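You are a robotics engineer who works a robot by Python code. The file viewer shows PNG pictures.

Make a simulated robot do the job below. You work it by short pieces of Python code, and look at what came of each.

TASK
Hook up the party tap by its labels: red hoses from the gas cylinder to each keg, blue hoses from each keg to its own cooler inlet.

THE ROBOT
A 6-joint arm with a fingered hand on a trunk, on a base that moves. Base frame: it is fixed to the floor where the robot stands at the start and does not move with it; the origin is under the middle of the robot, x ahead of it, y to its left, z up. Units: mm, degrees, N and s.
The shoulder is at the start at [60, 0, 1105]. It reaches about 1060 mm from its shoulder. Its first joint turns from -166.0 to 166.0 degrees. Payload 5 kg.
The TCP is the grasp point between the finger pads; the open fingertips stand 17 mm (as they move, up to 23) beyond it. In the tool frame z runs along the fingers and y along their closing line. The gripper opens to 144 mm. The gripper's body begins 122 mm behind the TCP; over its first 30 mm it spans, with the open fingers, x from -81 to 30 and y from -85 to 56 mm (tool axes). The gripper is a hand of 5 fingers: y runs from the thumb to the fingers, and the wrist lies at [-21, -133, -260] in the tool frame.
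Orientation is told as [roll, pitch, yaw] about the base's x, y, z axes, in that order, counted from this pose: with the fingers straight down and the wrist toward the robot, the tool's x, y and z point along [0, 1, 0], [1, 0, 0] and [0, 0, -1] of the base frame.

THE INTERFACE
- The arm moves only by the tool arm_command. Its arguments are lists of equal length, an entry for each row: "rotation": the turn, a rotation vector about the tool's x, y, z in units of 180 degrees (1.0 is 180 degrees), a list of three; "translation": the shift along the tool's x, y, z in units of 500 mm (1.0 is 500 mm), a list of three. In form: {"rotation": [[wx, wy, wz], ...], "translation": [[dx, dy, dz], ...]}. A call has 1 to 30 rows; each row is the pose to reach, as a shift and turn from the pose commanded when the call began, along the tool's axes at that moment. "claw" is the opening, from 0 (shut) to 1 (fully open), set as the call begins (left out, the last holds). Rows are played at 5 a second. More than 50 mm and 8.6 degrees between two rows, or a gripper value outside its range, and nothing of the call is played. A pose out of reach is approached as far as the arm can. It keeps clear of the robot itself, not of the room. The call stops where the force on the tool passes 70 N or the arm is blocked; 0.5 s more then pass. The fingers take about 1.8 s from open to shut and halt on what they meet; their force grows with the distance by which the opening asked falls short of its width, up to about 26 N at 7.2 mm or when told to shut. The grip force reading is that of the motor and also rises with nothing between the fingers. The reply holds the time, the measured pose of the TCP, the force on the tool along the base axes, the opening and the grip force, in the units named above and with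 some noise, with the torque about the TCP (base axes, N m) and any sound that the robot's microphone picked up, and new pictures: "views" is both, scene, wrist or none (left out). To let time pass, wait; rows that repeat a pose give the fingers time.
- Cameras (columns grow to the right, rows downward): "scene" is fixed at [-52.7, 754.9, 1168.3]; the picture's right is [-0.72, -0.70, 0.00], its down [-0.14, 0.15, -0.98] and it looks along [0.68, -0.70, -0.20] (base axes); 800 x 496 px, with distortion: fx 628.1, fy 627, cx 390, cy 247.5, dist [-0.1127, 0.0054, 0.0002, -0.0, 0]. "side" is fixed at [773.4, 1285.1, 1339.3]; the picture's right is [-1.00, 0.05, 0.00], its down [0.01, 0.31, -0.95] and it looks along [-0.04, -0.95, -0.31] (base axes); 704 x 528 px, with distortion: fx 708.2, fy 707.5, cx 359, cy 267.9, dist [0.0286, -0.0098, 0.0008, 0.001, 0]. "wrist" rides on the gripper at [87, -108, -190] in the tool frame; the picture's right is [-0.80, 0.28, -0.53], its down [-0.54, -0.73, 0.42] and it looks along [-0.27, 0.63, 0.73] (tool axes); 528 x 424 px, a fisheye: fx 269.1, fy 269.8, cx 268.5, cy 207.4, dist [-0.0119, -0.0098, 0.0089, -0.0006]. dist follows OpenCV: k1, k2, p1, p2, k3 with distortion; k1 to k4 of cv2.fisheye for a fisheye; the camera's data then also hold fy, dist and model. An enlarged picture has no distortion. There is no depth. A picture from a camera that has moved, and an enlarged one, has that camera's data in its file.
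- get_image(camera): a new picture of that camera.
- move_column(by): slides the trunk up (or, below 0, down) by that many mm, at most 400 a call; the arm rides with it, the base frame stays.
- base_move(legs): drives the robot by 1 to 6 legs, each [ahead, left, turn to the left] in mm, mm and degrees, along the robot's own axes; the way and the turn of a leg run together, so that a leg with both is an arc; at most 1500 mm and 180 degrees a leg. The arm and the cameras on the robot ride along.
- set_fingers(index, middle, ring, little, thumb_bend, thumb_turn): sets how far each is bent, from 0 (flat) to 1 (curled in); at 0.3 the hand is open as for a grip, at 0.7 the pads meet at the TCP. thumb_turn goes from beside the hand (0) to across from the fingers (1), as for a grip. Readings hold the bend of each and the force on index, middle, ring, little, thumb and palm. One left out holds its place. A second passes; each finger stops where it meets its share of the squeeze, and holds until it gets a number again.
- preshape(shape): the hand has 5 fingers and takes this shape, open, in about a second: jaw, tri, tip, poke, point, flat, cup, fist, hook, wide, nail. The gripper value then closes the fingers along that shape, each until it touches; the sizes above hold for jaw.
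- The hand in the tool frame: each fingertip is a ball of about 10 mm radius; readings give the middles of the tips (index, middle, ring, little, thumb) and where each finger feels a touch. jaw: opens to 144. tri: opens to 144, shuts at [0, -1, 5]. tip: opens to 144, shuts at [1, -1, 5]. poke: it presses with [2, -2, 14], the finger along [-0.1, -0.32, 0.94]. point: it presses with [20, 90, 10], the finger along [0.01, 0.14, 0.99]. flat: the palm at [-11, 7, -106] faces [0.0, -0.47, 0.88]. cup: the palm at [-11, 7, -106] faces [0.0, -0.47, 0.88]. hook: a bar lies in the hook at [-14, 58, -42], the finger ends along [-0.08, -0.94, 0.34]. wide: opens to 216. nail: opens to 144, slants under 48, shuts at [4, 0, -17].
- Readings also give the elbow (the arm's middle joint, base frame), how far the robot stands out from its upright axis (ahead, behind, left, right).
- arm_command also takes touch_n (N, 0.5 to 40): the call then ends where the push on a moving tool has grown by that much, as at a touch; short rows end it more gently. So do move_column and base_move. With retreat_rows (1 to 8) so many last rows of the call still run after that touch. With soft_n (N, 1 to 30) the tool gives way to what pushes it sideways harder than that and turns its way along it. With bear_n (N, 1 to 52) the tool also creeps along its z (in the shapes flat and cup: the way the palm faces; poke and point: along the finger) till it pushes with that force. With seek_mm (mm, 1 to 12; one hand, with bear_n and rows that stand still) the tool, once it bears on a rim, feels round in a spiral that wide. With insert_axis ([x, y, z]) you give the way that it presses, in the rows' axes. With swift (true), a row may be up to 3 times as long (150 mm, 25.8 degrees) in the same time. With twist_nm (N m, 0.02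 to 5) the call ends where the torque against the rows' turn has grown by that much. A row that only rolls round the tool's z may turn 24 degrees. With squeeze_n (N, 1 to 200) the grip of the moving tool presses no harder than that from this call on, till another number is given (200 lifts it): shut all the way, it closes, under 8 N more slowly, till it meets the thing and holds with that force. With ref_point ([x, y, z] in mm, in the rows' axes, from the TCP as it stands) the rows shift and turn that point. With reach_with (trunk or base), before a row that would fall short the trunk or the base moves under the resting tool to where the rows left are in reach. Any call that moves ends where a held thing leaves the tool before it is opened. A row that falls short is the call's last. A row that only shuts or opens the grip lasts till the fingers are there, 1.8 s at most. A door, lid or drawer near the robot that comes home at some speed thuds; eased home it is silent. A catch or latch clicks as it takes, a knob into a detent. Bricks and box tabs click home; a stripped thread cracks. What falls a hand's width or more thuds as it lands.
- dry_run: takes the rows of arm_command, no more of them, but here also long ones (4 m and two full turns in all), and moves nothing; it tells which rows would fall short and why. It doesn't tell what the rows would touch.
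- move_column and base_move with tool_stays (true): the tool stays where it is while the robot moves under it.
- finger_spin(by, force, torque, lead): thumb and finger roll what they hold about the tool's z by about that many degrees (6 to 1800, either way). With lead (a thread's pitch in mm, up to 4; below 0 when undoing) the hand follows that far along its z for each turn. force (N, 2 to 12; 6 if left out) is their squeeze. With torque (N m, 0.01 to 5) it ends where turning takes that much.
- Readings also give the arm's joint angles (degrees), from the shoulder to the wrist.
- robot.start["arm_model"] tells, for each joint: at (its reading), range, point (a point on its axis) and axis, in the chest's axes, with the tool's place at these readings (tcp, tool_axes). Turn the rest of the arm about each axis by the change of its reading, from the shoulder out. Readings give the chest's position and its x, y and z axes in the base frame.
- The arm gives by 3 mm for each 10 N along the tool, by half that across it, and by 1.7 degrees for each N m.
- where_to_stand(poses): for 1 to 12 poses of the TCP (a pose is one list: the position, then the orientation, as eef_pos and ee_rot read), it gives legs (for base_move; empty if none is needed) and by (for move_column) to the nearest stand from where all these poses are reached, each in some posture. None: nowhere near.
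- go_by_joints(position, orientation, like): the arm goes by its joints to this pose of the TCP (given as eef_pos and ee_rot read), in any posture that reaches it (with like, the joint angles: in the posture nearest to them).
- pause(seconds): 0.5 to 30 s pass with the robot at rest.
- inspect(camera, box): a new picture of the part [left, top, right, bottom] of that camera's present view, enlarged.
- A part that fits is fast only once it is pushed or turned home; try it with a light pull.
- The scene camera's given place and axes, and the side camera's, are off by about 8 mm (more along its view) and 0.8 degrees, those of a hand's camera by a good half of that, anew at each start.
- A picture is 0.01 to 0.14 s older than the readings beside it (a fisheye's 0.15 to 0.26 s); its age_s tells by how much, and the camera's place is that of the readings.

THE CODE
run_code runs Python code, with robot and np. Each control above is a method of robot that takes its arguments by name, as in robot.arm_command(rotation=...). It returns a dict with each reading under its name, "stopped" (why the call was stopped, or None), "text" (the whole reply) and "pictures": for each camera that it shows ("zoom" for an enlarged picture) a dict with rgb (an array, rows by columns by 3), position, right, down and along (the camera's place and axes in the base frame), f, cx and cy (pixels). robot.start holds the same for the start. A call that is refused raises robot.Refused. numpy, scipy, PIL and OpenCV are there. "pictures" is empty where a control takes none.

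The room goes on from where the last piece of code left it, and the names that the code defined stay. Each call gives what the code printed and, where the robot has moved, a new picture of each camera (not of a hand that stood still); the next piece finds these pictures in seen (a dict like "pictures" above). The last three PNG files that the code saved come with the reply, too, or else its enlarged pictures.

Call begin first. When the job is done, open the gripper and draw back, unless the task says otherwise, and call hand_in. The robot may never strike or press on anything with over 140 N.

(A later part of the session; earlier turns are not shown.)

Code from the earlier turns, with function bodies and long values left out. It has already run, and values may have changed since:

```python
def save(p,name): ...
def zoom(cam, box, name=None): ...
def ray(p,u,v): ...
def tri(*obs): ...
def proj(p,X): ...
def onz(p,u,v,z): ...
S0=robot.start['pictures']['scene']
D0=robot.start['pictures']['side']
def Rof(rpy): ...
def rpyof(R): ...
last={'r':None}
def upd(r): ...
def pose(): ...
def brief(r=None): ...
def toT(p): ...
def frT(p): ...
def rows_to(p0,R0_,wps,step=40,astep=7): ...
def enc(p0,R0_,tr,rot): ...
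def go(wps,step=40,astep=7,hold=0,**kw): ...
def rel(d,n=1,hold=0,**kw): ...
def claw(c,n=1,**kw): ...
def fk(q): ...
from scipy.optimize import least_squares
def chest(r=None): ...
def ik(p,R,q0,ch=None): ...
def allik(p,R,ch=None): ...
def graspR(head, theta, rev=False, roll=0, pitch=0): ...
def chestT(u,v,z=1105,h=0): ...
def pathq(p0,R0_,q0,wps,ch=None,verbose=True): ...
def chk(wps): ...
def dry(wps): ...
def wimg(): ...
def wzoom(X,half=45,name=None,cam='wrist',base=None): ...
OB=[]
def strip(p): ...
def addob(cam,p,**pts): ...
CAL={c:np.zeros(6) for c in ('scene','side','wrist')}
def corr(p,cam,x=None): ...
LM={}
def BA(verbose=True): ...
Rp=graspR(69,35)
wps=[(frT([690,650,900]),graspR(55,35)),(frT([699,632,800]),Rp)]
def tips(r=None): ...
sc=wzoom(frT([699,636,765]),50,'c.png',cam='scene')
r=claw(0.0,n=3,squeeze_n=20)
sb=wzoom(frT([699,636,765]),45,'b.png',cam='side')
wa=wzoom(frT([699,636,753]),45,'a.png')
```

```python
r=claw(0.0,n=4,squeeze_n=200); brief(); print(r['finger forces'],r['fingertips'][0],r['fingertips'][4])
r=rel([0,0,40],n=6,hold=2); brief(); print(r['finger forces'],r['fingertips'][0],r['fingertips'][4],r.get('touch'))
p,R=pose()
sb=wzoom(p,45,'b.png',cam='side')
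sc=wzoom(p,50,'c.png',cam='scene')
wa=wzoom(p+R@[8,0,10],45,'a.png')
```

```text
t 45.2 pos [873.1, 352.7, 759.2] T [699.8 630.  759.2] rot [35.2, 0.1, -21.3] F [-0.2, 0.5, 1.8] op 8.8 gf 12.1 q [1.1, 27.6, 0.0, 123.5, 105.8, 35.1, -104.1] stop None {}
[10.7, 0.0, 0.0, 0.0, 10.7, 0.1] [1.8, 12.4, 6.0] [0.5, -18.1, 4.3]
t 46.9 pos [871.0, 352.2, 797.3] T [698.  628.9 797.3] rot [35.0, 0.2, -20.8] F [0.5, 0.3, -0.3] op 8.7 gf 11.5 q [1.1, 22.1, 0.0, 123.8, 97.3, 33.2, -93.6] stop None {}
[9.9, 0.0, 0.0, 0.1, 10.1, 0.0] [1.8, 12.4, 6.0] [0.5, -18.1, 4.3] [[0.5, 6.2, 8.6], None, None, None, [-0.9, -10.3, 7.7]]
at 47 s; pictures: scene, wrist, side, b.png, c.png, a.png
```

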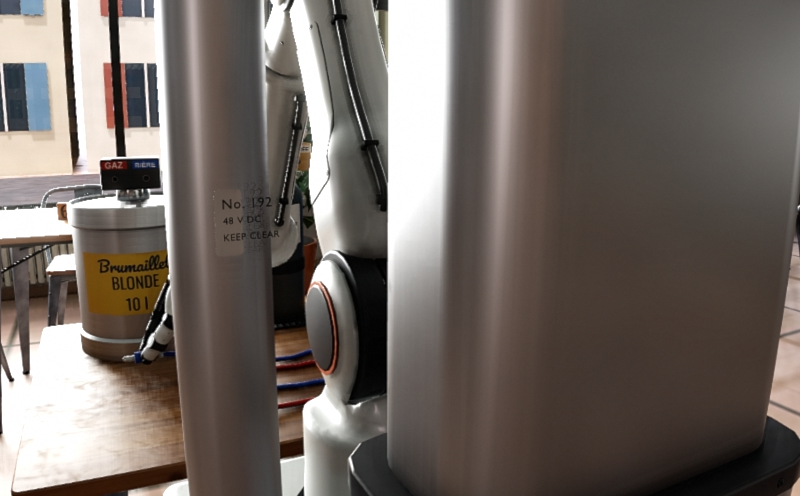

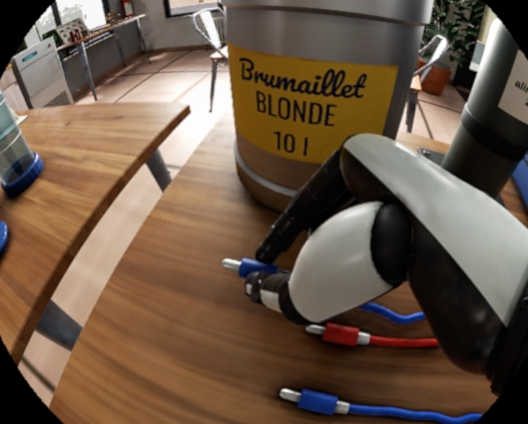

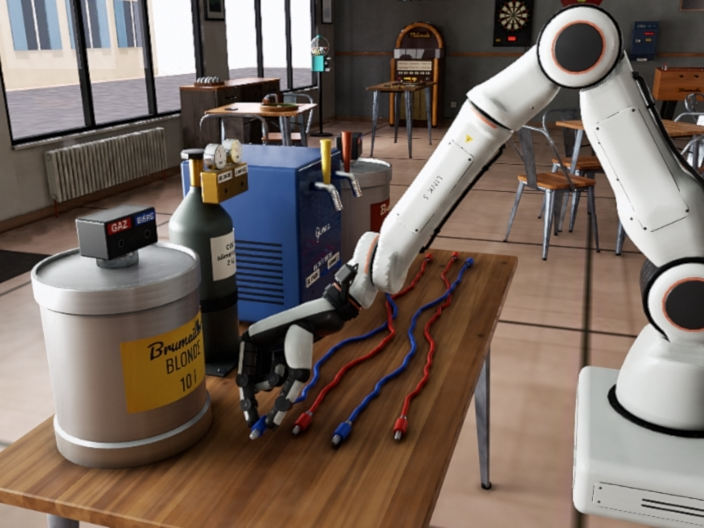

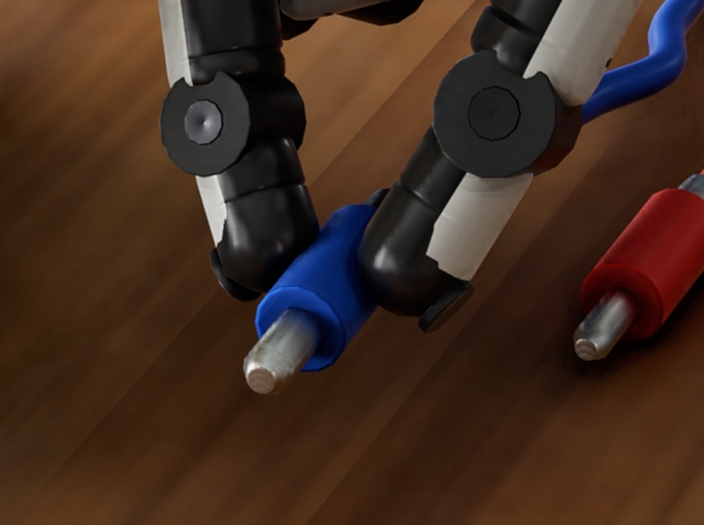

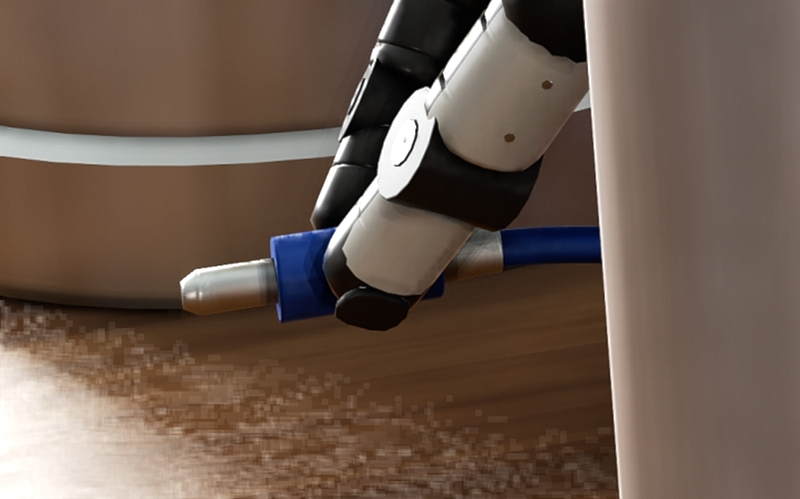

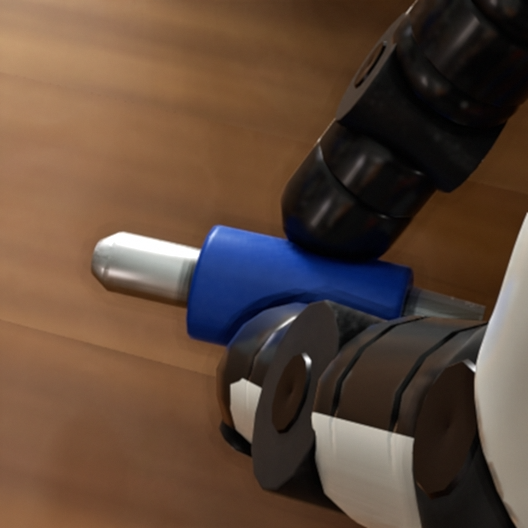

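```python
def hd(a,b):
    d=LM[a]-LM[b]; return np.degrees(np.arctan2(d[1],d[0]))-90
print(hd('K1gas','K1beer'),hd('Gbl','Gam'),hd('Cbl','Cam'),hd('K2gas','K2beer'))
Rk=graspR(-27,35)
for w in ([(frT([690,640,950]),graspR(72,35)),(frT([700,650,1080]),graspR(55,35)),(frT([740,620,1100]),graspR(10,35)),(frT([810,610,1080]),Rk)],
          [(frT([690,660,950]),graspR(72,35,roll=8)),(frT([700,680,1080]),graspR(45,35,roll=8)),(frT([740,640,1100]),graspR(10,35)),(frT([810,610,1080]),Rk)],
          [(frT([690,660,950]),graspR(72,35,roll=-8)),(frT([700,680,1080]),graspR(45,35,roll=-10)),(frT([740,640,1100]),graspR(10,35)),(frT([810,610,1080]),Rk)]):
    chk(w);dry(w)
```

```text
-27.194395643691763 -20.165874335609118 -20.436456236172546 -9.842248062440106
 ok min [-28.6  -8.6  72.7 -80.3  29.  -88.2] max [  1.2  26.  123.9  92.3  99.9 115. ] end [-28.6  26.   72.7 -80.3  99.9 114.1] err 0.0 dq 9.6
every row is in reach
 ok min [-28.9 -10.8  72.7 -80.3  11.2 -91.5] max [  0.9  26.  125.9  95.4  99.9 115. ] end [-28.6  26.   72.7 -80.3  99.9 114.1] err 0.0 dq 26.8
every row is in reach
 ok min [-28.9  -5.3  72.7 -80.3  31.9 -84.9] max [  0.9  26.  123.3  89.9  99.9 115. ] end [-28.6  26.   72.7 -80.3  99.9 114.1] err 0.0 dq 8.8
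every row is in reach
at 47 s; pictures: scene, wrist, side
```

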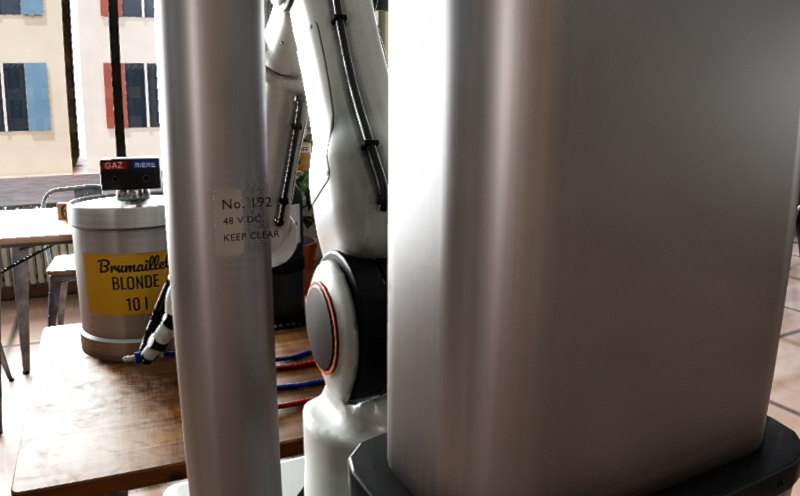

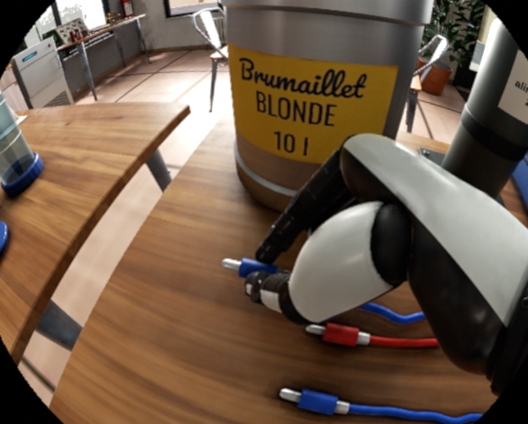

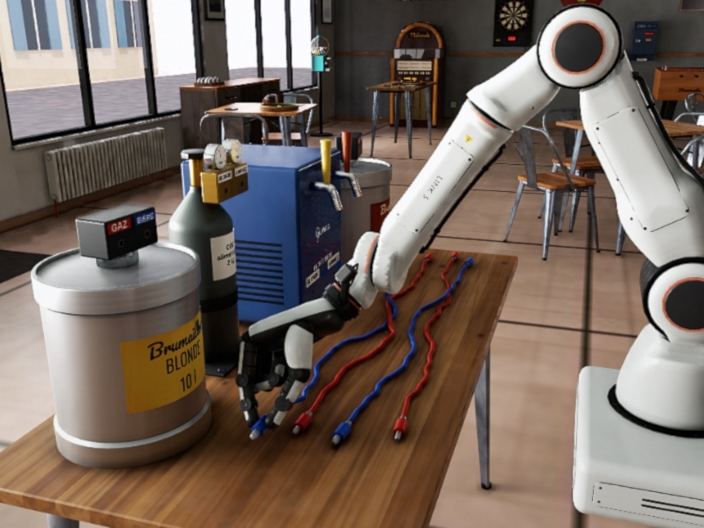

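```python
w=[(frT([690,615,950]),graspR(72,35)),(frT([700,620,1075]),graspR(55,35))]
Q,ok=chk(w); t=dry(w)
if ok and 'every row' in t:
    go(w,step=14,astep=2.5,hold=2); brief(); print(last['r']['finger forces'])
```

```text
ok min [ -2.8  -7.6 114.7  22.9  33.2 -88.2] max [  4.   19.5 123.9  91.8  40.   -0.4] end [ -2.8  -7.6 114.7  22.9  33.6  -0.4] err 0.0 dq 8.8
every row is in reach
STOPPED stopped in row 18: the held thing left the tool; the commanded pose is now the measured one
t 50.8 pos [864.5, 343.7, 1019.1] T [ 694.8  618.6 1019.1] rot [35.0, -0.2, -27.2] F [0.2, 0.9, 1.1] op 0.4 gf 14.4 q [0.5, -2.9, 0.0, 118.3, 42.6, 34.1, -27.8] stop stopped in row 18: the held thing left the tool; the commanded pose is now the measured one {'heard': 'thud'}
[0.0, 0.0, 0.0, 0.0, 0.0, 0.1]
at 51 s; pictures: scene, wrist, side
```

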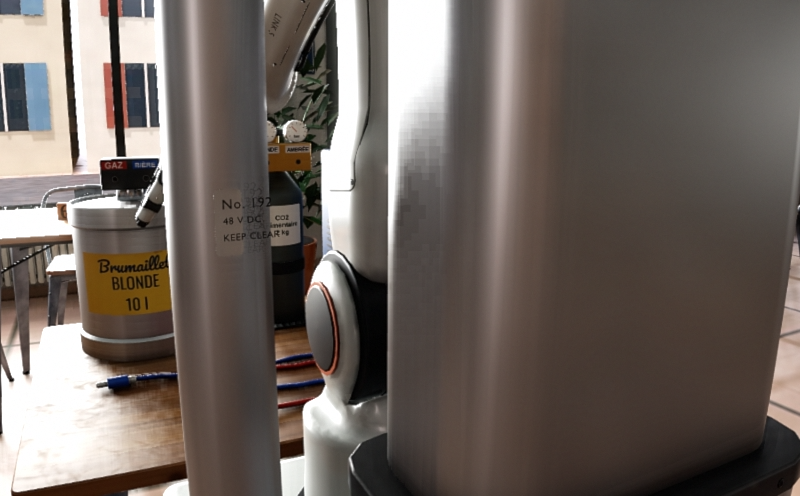

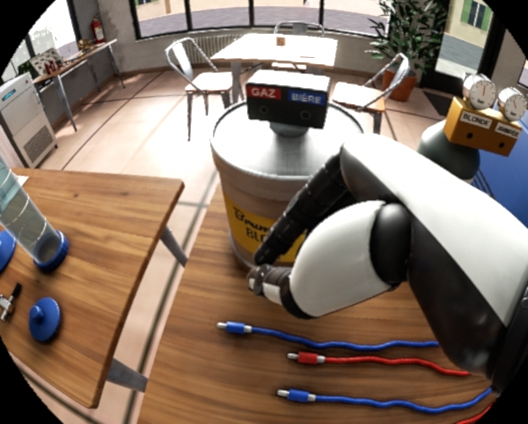

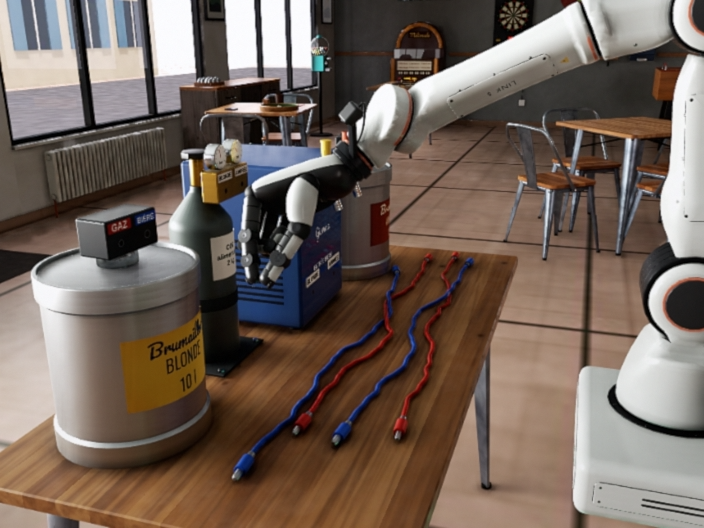

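```python
w=[(frT([680,680,930]),graspR(82,15))]
Q,ok=chk(w); t=dry(w)
if ok and 'every row' in t: go(w,step=20,astep=4,hold=2,claw=0.3); brief()
p,R=pose()
upd(robot.preshape(shape='nail'))
for c,nm in ((0.33,None),(0.25,'a.png'),(0.2,None),(0.13,'b.png'),(0.05,None)):
    r=claw(c,n=4); print(c,r['opening'],r['fingertips'][0],r['fingertips'][4],r['bend'])
    if nm: wzoom(p+[0,0,25],55,nm,cam='side')
upd(robot.preshape(shape='tri'))
for c,nm in ((0.3,None),(0.13,'c.png')):
    r=claw(c,n=4); print(c,r['opening'],r['fingertips'],r['bend'])
    if nm: wzoom(p+[0,0,25],55,nm,cam='side')
```

```text
ok min [-11.9  -2.2 115.3  23.3  28.  -29.1] max [ -0.6   5.5 118.   41.1  33.8 -26.2] end [-11.9   5.5 115.3  23.3  28.  -26.2] err 0.0 dq 2.5
every row is in reach
t 53.5 pos [871.0, 406.2, 929.9] T [679.5 679.6 929.9] rot [15.3, 0.1, -8.4] F [-0.2, -0.7, 1.4] op 41.9 gf 0.0 q [-11.9, 5.6, 0.0, 115.3, 23.4, 27.9, -25.9] stop None {}
0.33 43.5 [2.6, 32.6, -15.9] [1.4, -34.8, -18.7] [0.67, 0.93, 0.95, 0.96, 0.48, 1.0]
0.25 33.6 [2.9, 28.0, -15.9] [2.5, -29.3, -18.2] [0.71, 0.93, 0.95, 0.96, 0.48, 1.0]
0.2 28.9 [3.7, 25.0, -15.9] [3.2, -25.3, -18.1] [0.71, 0.93, 0.95, 0.96, 0.48, 1.0]
0.13 17.1 [3.6, 19.9, -15.4] [3.0, -21.3, -18.3] [0.73, 0.93, 0.95, 0.96, 0.49, 1.0]
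0.05 7.2 [4.5, 14.1, -15.7] [3.0, -15.2, -17.8] [0.74, 0.93, 0.95, 0.96, 0.54, 1.0]
0.3 43.9 [[12.3, 32.5, 6.0], [-13.1, 30.3, 4.3], [-35.2, -10.2, -78.1], [-52.2, -11.6, -86.7], [0.4, -32.7, 3.4]] [0.58, 0.58, 0.95, 0.96, 0.58, 1.0]
0.13 15.9 [[12.4, 18.6, 5.6], [-13.4, 17.9, 6.0], [-35.2, -10.2, -78.1], [-51.7, -11.9, -87.8], [0.2, -21.3, 5.4]] [0.64, 0.65, 0.95, 0.96, 0.66, 1.0]
at 69 s; pictures: scene, wrist, side, a.png, b.png, c.png
```

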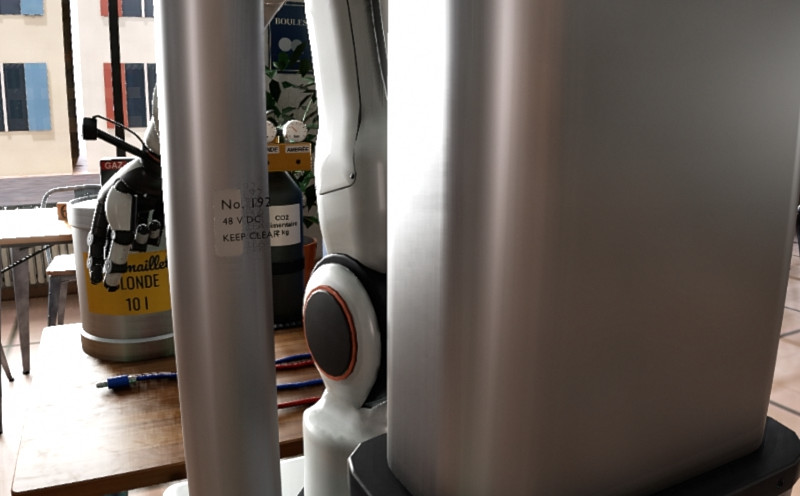

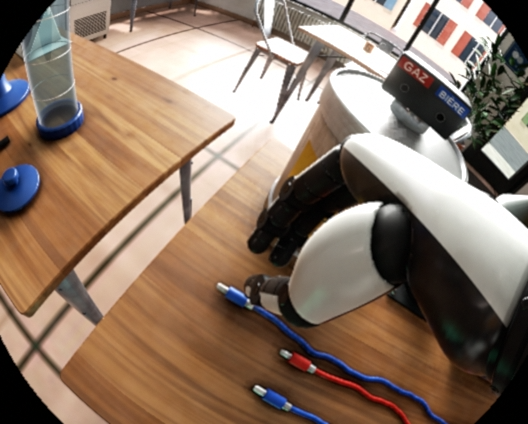

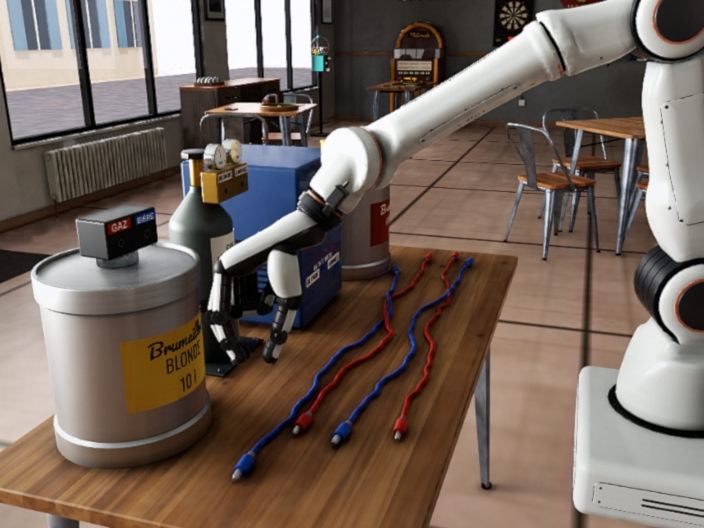

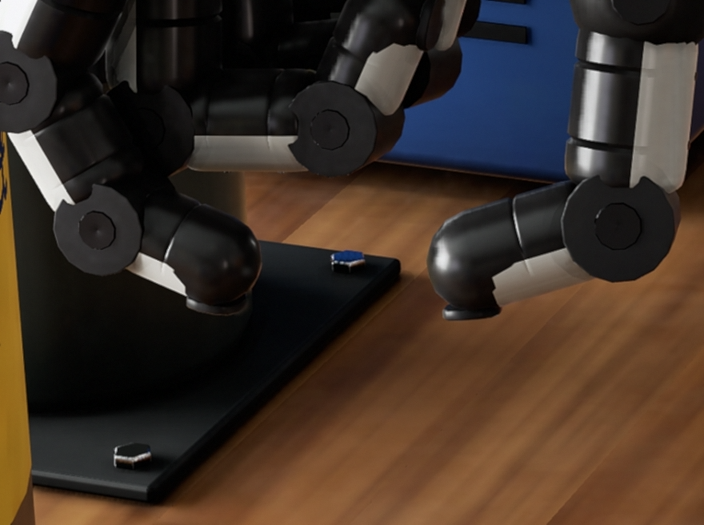

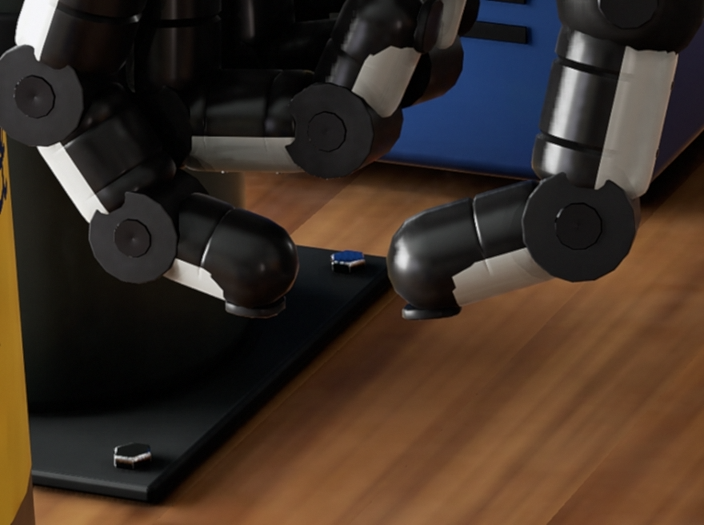

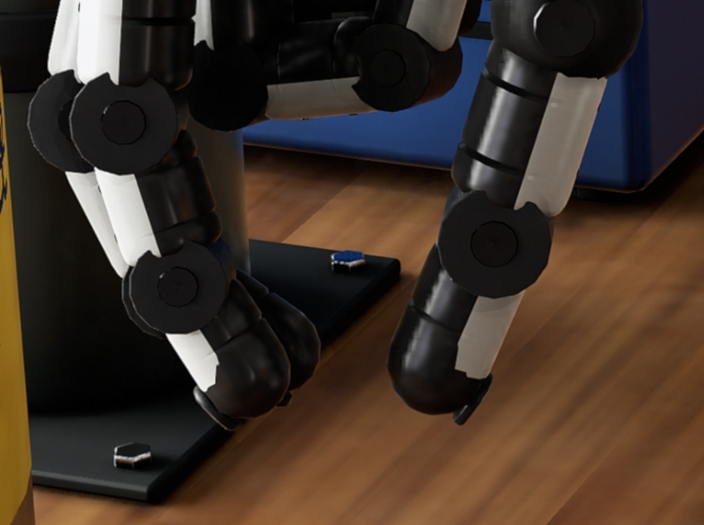

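```python
ZP=750.2
def BA(verbose=True):
    names=sorted({o[2] for o in OB}); cams=['scene','side','wrist']
    x0=np.r_[np.concatenate([CAL[c] for c in cams]),np.concatenate([tri(*[(corr(o[1],o[0]),o[3],o[4]) for o in OB if o[2]==n])[0] for n in names])]
    def res(x,raw=False):
        out=[]
        for cam,p,n,u,v in OB:
            i=cams.index(cam);q=corr(p,cam,x[6*i:6*i+6]);j=names.index(n);X=x[18+3*j:21+3*j]
            d=np.linalg.norm(X-q['position']);e=(proj(q,X)-[u,v])/q['f']*d
            s=(0.4 if cam!='wrist' else np.hypot(0.4,d*0.0015))*(2 if 'tip' in n else 1)
            out.append(e if raw else e/s)
        if raw: return out
        pr=np.r_[x[:12]/np.tile([6,6,10,.6,.6,.6],2),x[12:18]/[3.5,3.5,5,.35,.35,.35],[(x[20+3*j]-ZP)/1.0 for j,n in enumerate(names) if 'tip' in n]]
        return np.r_[np.concatenate(out),pr]
    s=least_squares(res,x0);x=s.x;C=np.linalg.inv(s.jac.T@s.jac);sd=np.sqrt(np.diag(C))
    for i,c in enumerate(cams):
        CAL[c]=x[6*i:6*i+6]
        if verbose: print(c,np.round(CAL[c],2).tolist(),np.round(sd[6*i:6*i+6],2).tolist())
    for j,n in enumerate(names):
        LM[n]=x[18+3*j:21+3*j]
        if verbose: print(n,LM[n],toT(LM[n]),sd[18+3*j:21+3*j])
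    if verbose:
        for o,e in zip(OB,res(x,True)):
            if np.linalg.norm(e)>0.9: print(o[0],o[2],e)
    print('cost',s.cost,len(OB))
BA()
def sgo(w,**kw):
    Q,ok=chk(w); t=dry(w)
    if ok and 'every row' in t:
        r=go(w,**kw); brief(); return r
    print('NOT MOVED'); return None
def sleeve(z,cam,col,near=None,zp=None):
    # model-free: sleeve mask centroid and axis on plane z
    rgb=np.asarray(z['rgb']).astype(float);R_,G_,B_=rgb[...,0],rgb[...,1],rgb[...,2]
    m=((B_>R_*1.5+8)&(B_>G_*1.2+5)) if col=='b' else ((R_>G_*2.3+10)&(R_>B_*2.0+10))
    return m
print(toT(onz(corr(D0,'side'),243,465,ZP)),toT(onz(corr(S0,'scene'),118,382,ZP)))
sb=wzoom(onz(D0,243,465,ZP),45,'b.png',cam='side')
sc=wzoom(onz(S0,118,382,ZP),50,'c.png',cam='scene')
wa=wzoom(onz(corr(D0,'side'),243,465,ZP),40,'a.png')
```

```text
scene [3.52, -0.69, 3.18, -0.27, -0.06, -0.33] [3.51, 4.04, 1.9, 0.2, 0.18, 0.12]
side [-0.4, 1.47, 5.7, -0.37, 0.15, 0.12] [2.47, 2.01, 2.31, 0.09, 0.12, 0.16]
wrist [0.52, 1.26, 2.37, 0.36, 0.19, 0.17] [0.9, 1.17, 0.98, 0.15, 0.16, 0.11]
B1Ltip [885.1 389.9 750.2] [698.4 669.1 750.2] [0.8 0.9 0.7]
B2Ltip [767.2 349.4 750.2] [601.5 590.8 750.2] [1.1 1.3 0.7]
Cam [ 757.3 -265.2  812. ] [802.3   9.8 812. ] [1.3 1.9 1.3]
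Cbl [ 802.7 -143.5  811.8] [803.4 139.7 811.8] [1.1 1.5 1.1]
Gam [ 924.3    1.4 1077.1] [ 868.1  317.4 1077.1] [1.  1.  1.2]
Gbl [ 945.7   59.6 1077.1] [ 868.3  379.5 1077.1] [0.9 0.9 1.2]
K1beer [1035.7  260.9 1056.6] [ 884.   599.4 1056.6] [0.8 0.8 1.2]
K1gas [1060.4  309.  1056.5] [ 890.7  653.  1056.5] [0.8 0.8 1.2]
K2beer [ 678.3 -541.4 1058. ] [ 822.6 -276.8 1058. ] [1.7 3.1 1.4]
K2gas [ 687.5 -488.6 1057.9] [ 813.1 -224.  1057.9] [1.6 2.8 1.4]
R1Ltip [827.4 318.8 750.2] [668.5 582.6 750.2] [1.  1.1 0.7]
R2Ltip [670.8 342.4 750.5] [513.2 551.2 750.5] [1.1 1.4 0.7]
wrist B1Ltip [-0.9 -0.1]
wrist B1Ltip [ 0.4 -1.1]
cost 5.943002962996963 42
[706.9 681.3 750.2] [703.9 681.2 750.2]
at 69 s; pictures: b.png, c.png, a.png
```

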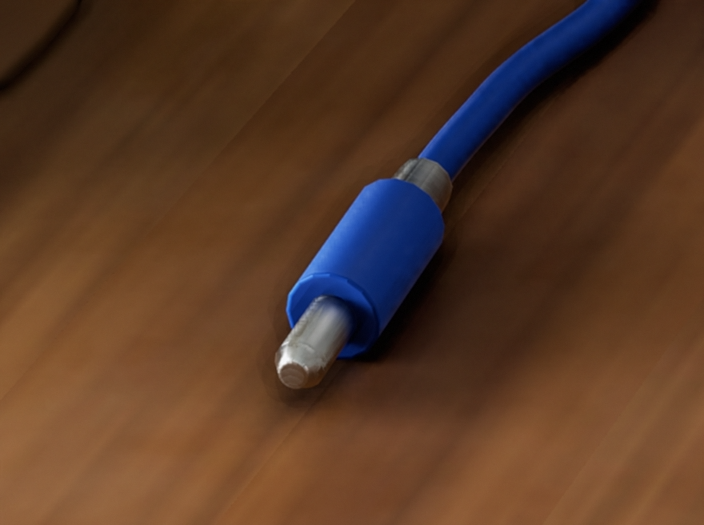

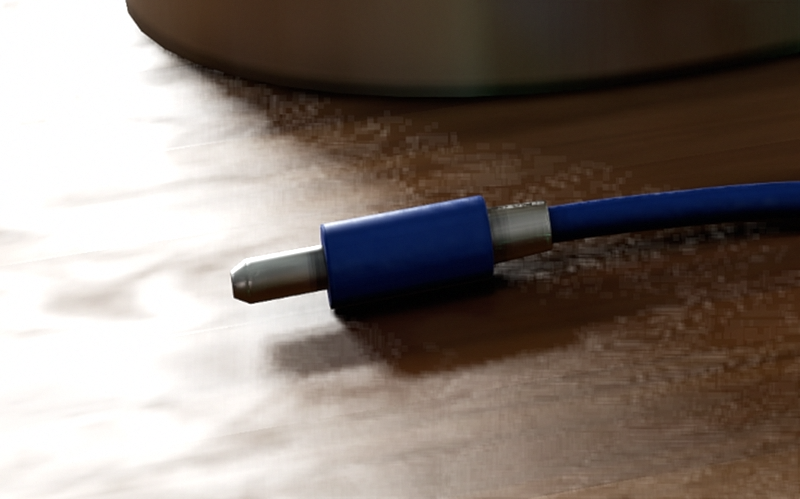

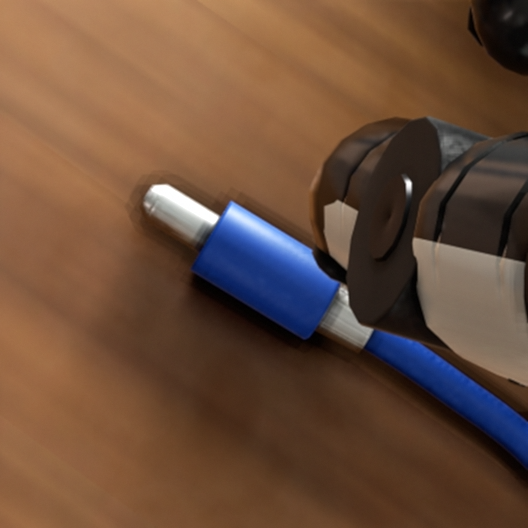

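```python
W=lambda p: corr(p,'wrist'); SD=lambda p: corr(p,'side'); SC=lambda p: corr(p,'scene')
pts={'tip':tri((W(wa),146,194),(SD(sb),292,375),(SC(sc),231,282)),'front':tri((W(wa),211,237),(SC(sc),325,267),(SD(sb),333,315)),'back':tri((W(wa),324,310),(SC(sc),490,236)),'fer':tri((W(wa),370,338),(SC(sc),551,223))}
for k,(X,e) in pts.items(): print(k,toT(X),e,round(np.linalg.norm(X-pts['tip'][0]),1))
tip=pts['tip'][0]; a=tip-pts['fer'][0]; h=np.degrees(np.arctan2(a[1],a[0])); print(h)
a=np.array([np.cos(np.radians(h)),np.sin(np.radians(h)),0])
Rp=graspR(h,0); g=tip-a*42; g[2]=775
sgo([(g+[0,0,60],Rp),(g,Rp)],step=20,astep=4,hold=3,claw=0.3)
sb=wzoom(g-[0,0,15],45,'b.png',cam='side')
sc=wzoom(g-[0,0,15],50,'c.png',cam='scene')
wa=wzoom(tip-a*30,50,'a.png'); print(proj(W(wa),tip))
```

```text
tip [703.4 714.8 750.2] [0.5, 0.3, 0.3] 0.0
front [704.1 696.5 750.1] [0.9, 0.5, 0.6] 18.3
back [704.1 664.5 750.9] [0.3, 0.3] 50.3
fer [704.7 652.1 751.4] [0.5, 0.5] 62.8
71.16783774473892
 ok min [-21.7   6.4 114.5 -66.7  15.8 -18.2] max [-13.3  22.4 116.   17.6  24.9  74.8] end [-21.7  22.4 116.  -66.7  15.8  74.8] err 0.0 dq 13.2
every row is in reach
t 70.8 pos [892.5, 389.1, 773.2] T [705.6 670.9 773.2] rot [-0.1, -0.1, -18.5] F [0.6, 0.1, -0.1] op 40.7 gf 0.1 q [-21.6, 22.6, 0.0, 116.0, -67.8, 15.5, 75.6] stop None {}
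[127.3 172.9]
at 71 s; pictures: scene, wrist, side, b.png, c.png, a.png
```

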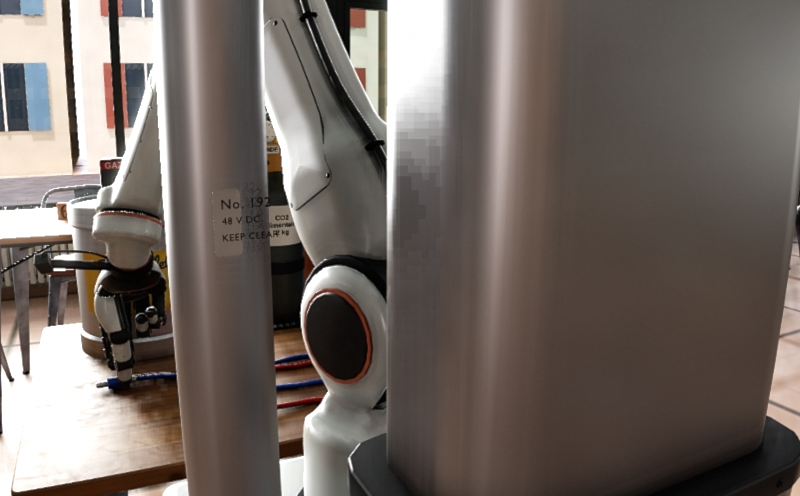

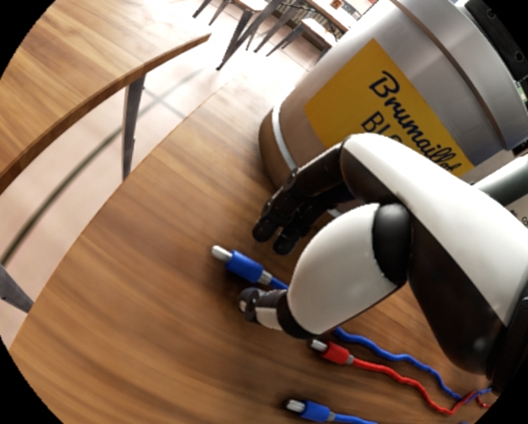

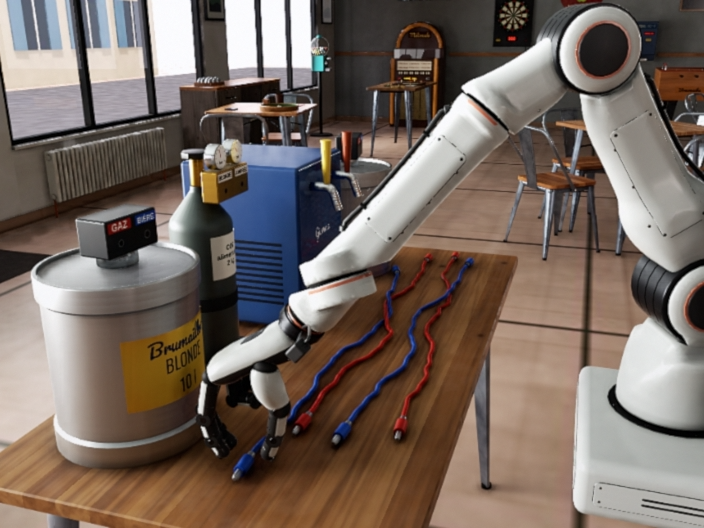

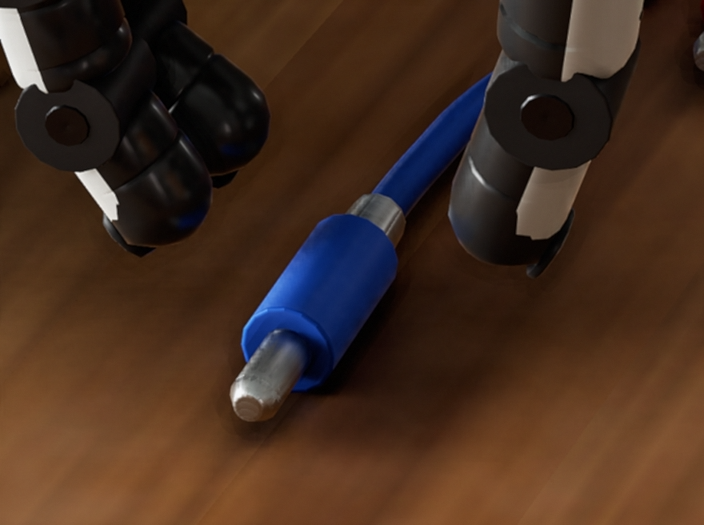

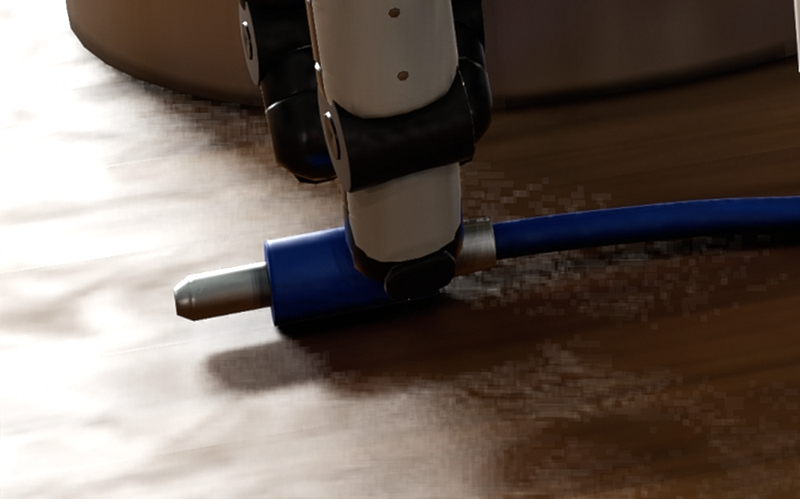

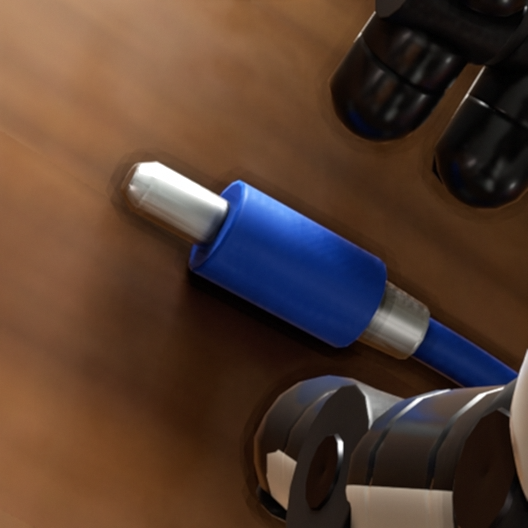

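```python
g=tip-a*40.5; g[2]=768
go([(g,Rp)],hold=2); brief()
r=rel([0,0,-16],n=8,touch_n=3); brief(); print(r['finger forces'],r['fingertips'],r.get('touch'))
r=claw(0.0,n=6,squeeze_n=200); brief(); print(r['finger forces'],r['fingertips'],r.get('touch'))
p,R=pose()
sb=wzoom(p,45,'b.png',cam='side')
sc=wzoom(p,50,'c.png',cam='scene')
wa=wzoom(p+R@[10,0,8],50,'a.png')
```

```text
t 71.5 pos [891.8, 393.9, 769.4] T [703.3 675.2 769.4] rot [-0.2, -0.1, -18.5] F [-0.3, 0.3, 1.2] op 40.7 gf 0.0 q [-22.0, 23.2, 0.0, 115.9, -70.4, 15.5, 78.5] stop None {}
t 73.5 pos [893.3, 392.6, 758.2] T [705.2 674.4 758.2] rot [-0.1, 0.0, -18.5] F [0.4, 0.1, 1.4] op 42.2 gf 0.1 q [-21.9, 24.6, 0.0, 115.9, -75.1, 14.9, 83.7] stop stopped in row 7: the force on the tool changed by as much as was asked; the commanded pose now lies on the row's line, as far along as the tool got {}
[0.1, 0.0, 0.1, 0.0, 0.7, 0.1] [[12.5, 31.4, 6.6], [-12.7, 31.4, 6.7], [-35.2, -10.2, -78.1], [-51.7, -11.9, -87.8], [-0.2, -32.2, 4.2]] [None, None, None, None, [5.2, -37.8, 18.5]]
t 76.2 pos [892.9, 392.9, 758.3] T [704.7 674.6 758.3] rot [-0.1, -0.1, -18.5] F [-0.4, -0.2, 1.5] op 8.4 gf 18.0 q [-22.0, 24.5, 0.0, 116.1, -75.8, 14.9, 84.4] stop None {}
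[9.0, 7.0, 0.1, 0.0, 16.3, 0.1] [[12.7, 10.8, 6.2], [-13.1, 12.7, 4.8], [-35.9, -9.5, -90.6], [-51.9, -9.6, -99.5], [0.5, -20.7, 3.1]] [[12.3, 5.2, 5.4], [-9.2, 5.7, 6.0], None, None, [0.8, -11.9, 5.6]]
at 76 s; pictures: scene, wrist, side, b.png, c.png, a.png
```

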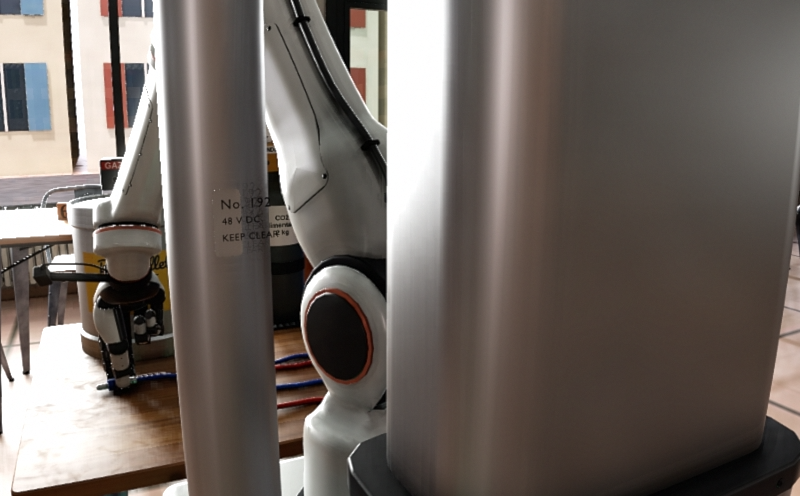

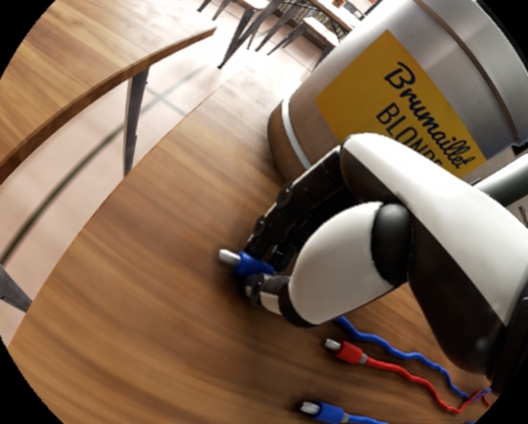

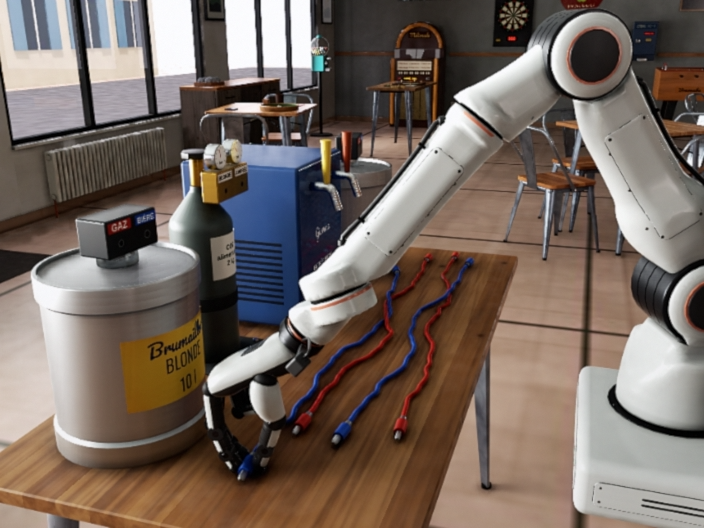

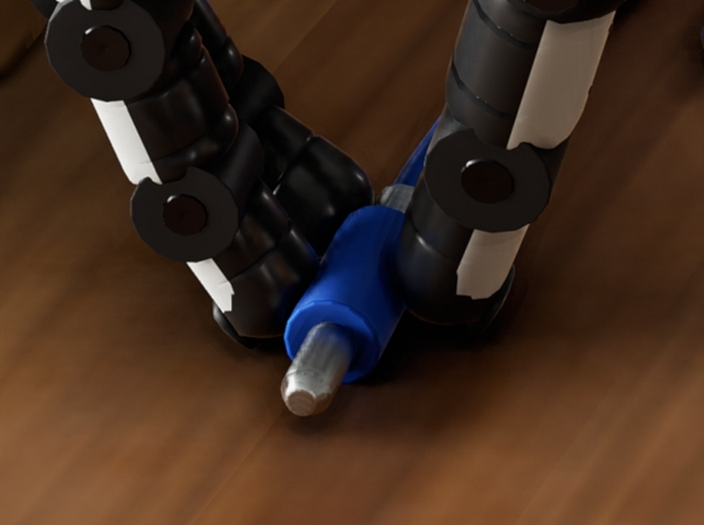

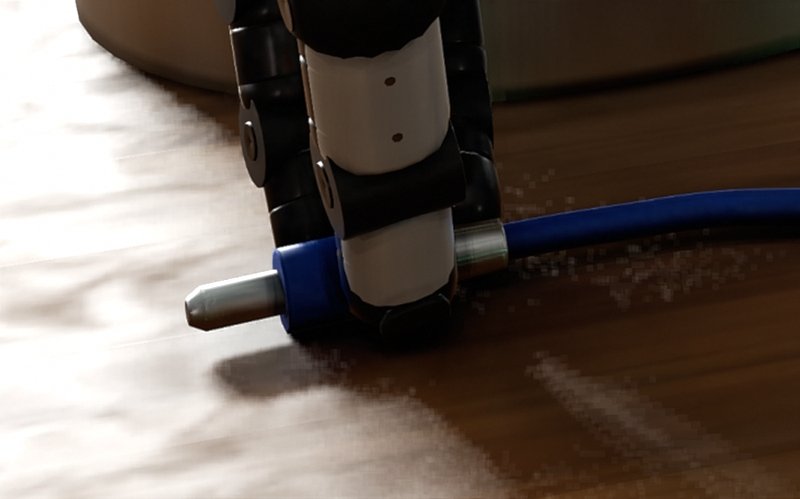

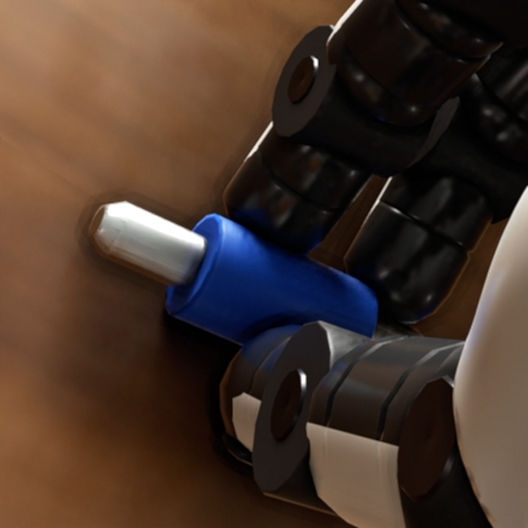

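```python
def gs():
    r=last['r']; print('   op',r['opening'],'ff',r['finger forces'],'touch',r.get('touch'),'meanF',r.get('mean force'))
def held(name=None,half=50,x=10):
    p,R=pose(); return wzoom(p+R@[x,0,8],half,name)
for i,(T_,h_) in enumerate([([700,660,800],71),([690,630,880],71),([690,610,960],68)]):
    r=sgo([(frT(T_),graspR(h_,0))],step=12,astep=2.5,hold=3); gs()
    if r is None or r['stopped']: break
    held('abc'[i]+'.png')
```

```text
ok min [-21.4  18.7 116.5 -69.3  15.2  64.2] max [-20.4  22.5 117.2 -57.6  16.6  77.3] end [-20.4  18.7 117.2 -57.6  16.6  64.2] err 0.0 dq 6.7
every row is in reach
t 77.8 pos [882.4, 381.1, 800.0] T [698.8 659.9 800. ] rot [-0.2, -0.1, -19.0] F [0.3, -0.2, -0.2] op 8.4 gf 18.3 q [-20.7, 18.7, 0.0, 117.2, -58.5, 17.0, 65.1] stop None {}
   op 8.4 ff [8.7, 7.1, 0.0, 0.0, 15.5, 0.1] touch [[12.1, 4.0, 5.4], [-9.1, 5.9, 6.4], None, None, [1.0, -11.2, 6.9]] meanF [-0.29, 0.1, -0.03]
 ok min [-19.9   8.3 117.6 -52.6  17.7  34.3] max [-17.2  16.3 117.9 -34.6  23.7  58. ] end [-17.2   8.3 117.6 -34.6  23.7  34.3] err 0.0 dq 6.7
every row is in reach
t 80.0 pos [864.1, 354.9, 878.4] T [690.6 629.  878.4] rot [0.1, 0.3, -19.1] F [-0.2, 0.7, -0.2] op 8.4 gf 18.3 q [-17.3, 8.6, 0.0, 117.2, -34.0, 24.1, 33.6] stop None {}
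   op 8.4 ff [9.4, 8.0, 0.0, 0.1, 16.2, 0.0] touch [[12.1, 4.4, 6.7], [-7.8, 5.9, 5.9], None, None, [1.9, -11.0, 6.8]] meanF [-0.25, 0.02, 0.06]
 ok min [-16.8   2.  112.8 -32.5  26.1  22.9] max [-15.7   7.1 116.7 -29.9  36.   30.9] end [-15.7   2.  112.8 -29.9  36.   22.9] err 0.0 dq 2.5
every row is in reach
t 82.1 pos [856.2, 339.0, 961.0] T [688.6 611.4 961. ] rot [0.2, -0.2, -22.1] F [0.2, -0.4, -1.0] op 9.8 gf 18.1 q [-15.8, 1.9, 0.0, 112.9, -30.1, 35.9, 23.5] stop None {}
   op 9.8 ff [9.8, 7.7, 0.0, 0.0, 16.0, 0.0] touch [[12.7, 3.2, 5.5], [-7.9, 5.4, 5.7], None, None, [0.9, -11.7, 6.0]] meanF [-0.27, 0.03, -0.1]
at 82 s; pictures: scene, wrist, side, a.png, b.png, c.png
```

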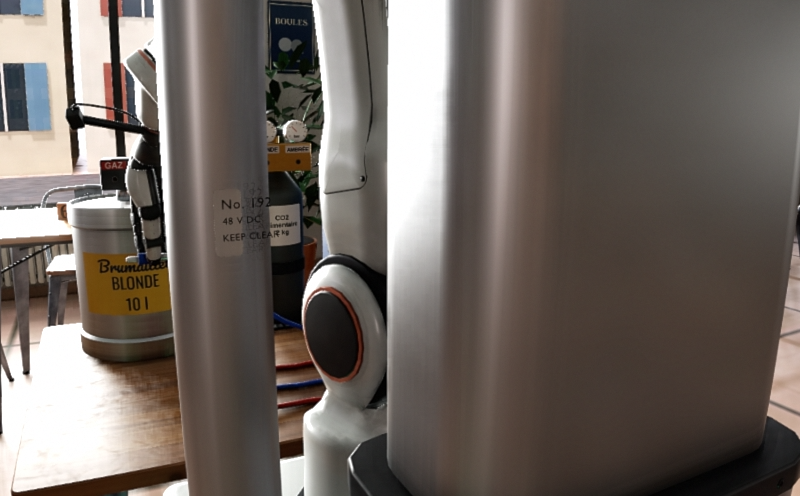

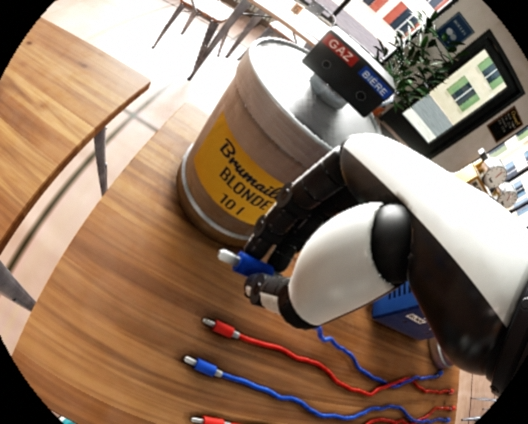

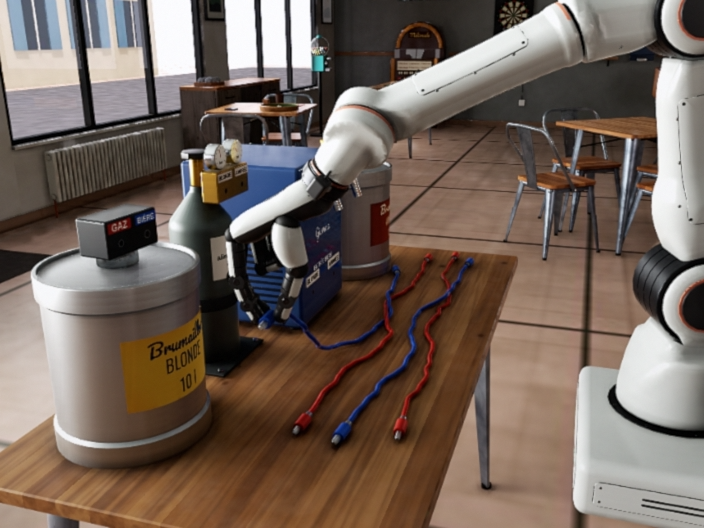

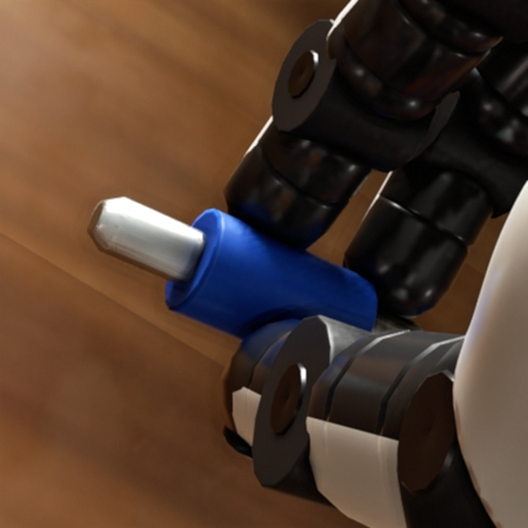

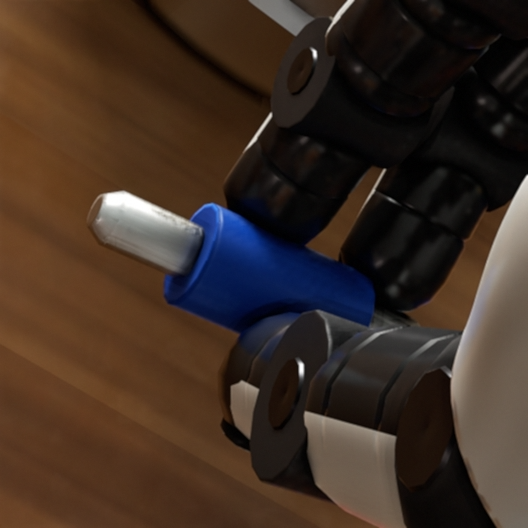

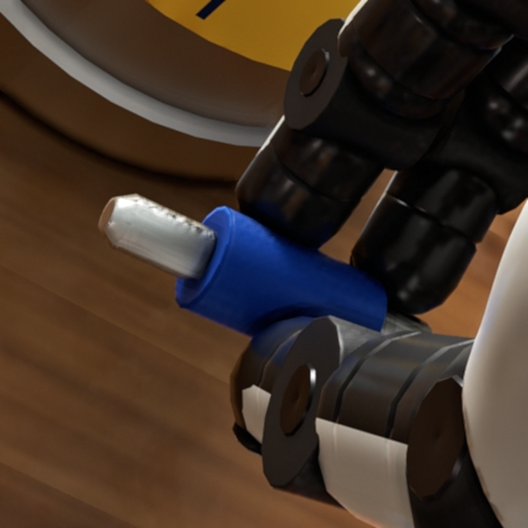

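```python
r=upd(robot.move_column(by=110)); brief(); gs()
if not r['stopped']:
    r=sgo([(frT([700,610,1080]),graspR(20,0)),(frT([730,615,1080]),graspR(-27,0,roll=-10))],step=20,astep=5,hold=1); gs()
    r=upd(robot.base_move(legs=[[65,0,0]])); brief(); gs()
    held('a.png'); p,R=pose()
    sb=wzoom(p,55,'b.png',cam='side')
```

```text
t 84.0 pos [857.5, 339.4, 1069.6] T [ 689.7  612.2 1069.6] rot [0.2, -0.2, -22.1] F [-1.5, -0.4, 0.1] op 9.3 gf 17.9 q [-15.8, 2.0, 0.0, 112.9, -30.1, 35.8, 23.5] stop None {}
   op 9.3 ff [9.1, 8.5, 0.1, 0.1, 15.6, 0.0] touch [[10.8, 3.3, 6.2], [-8.0, 5.4, 6.3], None, None, [1.1, -11.5, 6.9]] meanF None
 ok min [-25.7   2.2  68.6 -61.6  37.5  29.3] max [-16.8  31.7 112.6 -34.2 113.6  82.5] end [-21.3  31.7  68.6 -60.9 113.6  82.5] err 0.0 dq 5.1
every row is in reach
t 88.7 pos [896.5, 327.7, 1081.3] T [ 730.4  614.6 1081.3] rot [0.1, 9.8, -116.8] F [-0.1, -0.1, -0.8] op 8.2 gf 18.2 q [-21.4, 31.7, 0.0, 68.6, -61.4, 113.8, 82.3] stop None {}
   op 8.2 ff [9.8, 7.7, 0.0, 0.1, 15.0, 0.1] touch [[10.7, 4.1, 6.1], [-7.9, 6.8, 7.1], None, None, [2.9, -10.5, 6.9]] meanF None
t 90.5 pos [898.5, 325.9, 1081.4] T [ 732.8  613.6 1081.4] rot [0.1, 9.8, -116.8] F [-0.5, 0.8, 0.2] op 0.2 gf 22.8 q [-21.4, 31.7, 0.0, 68.5, -61.5, 113.9, 82.2] stop stopped in leg 1: the held thing left the tool; the commanded pose is now the measured one {'heard': 'thud'}
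   op 0.2 ff [0.1, 0.1, 0.0, 0.0, 0.1, 0.0] touch None meanF None
at 90 s; pictures: scene, wrist, side, a.png, b.png
```

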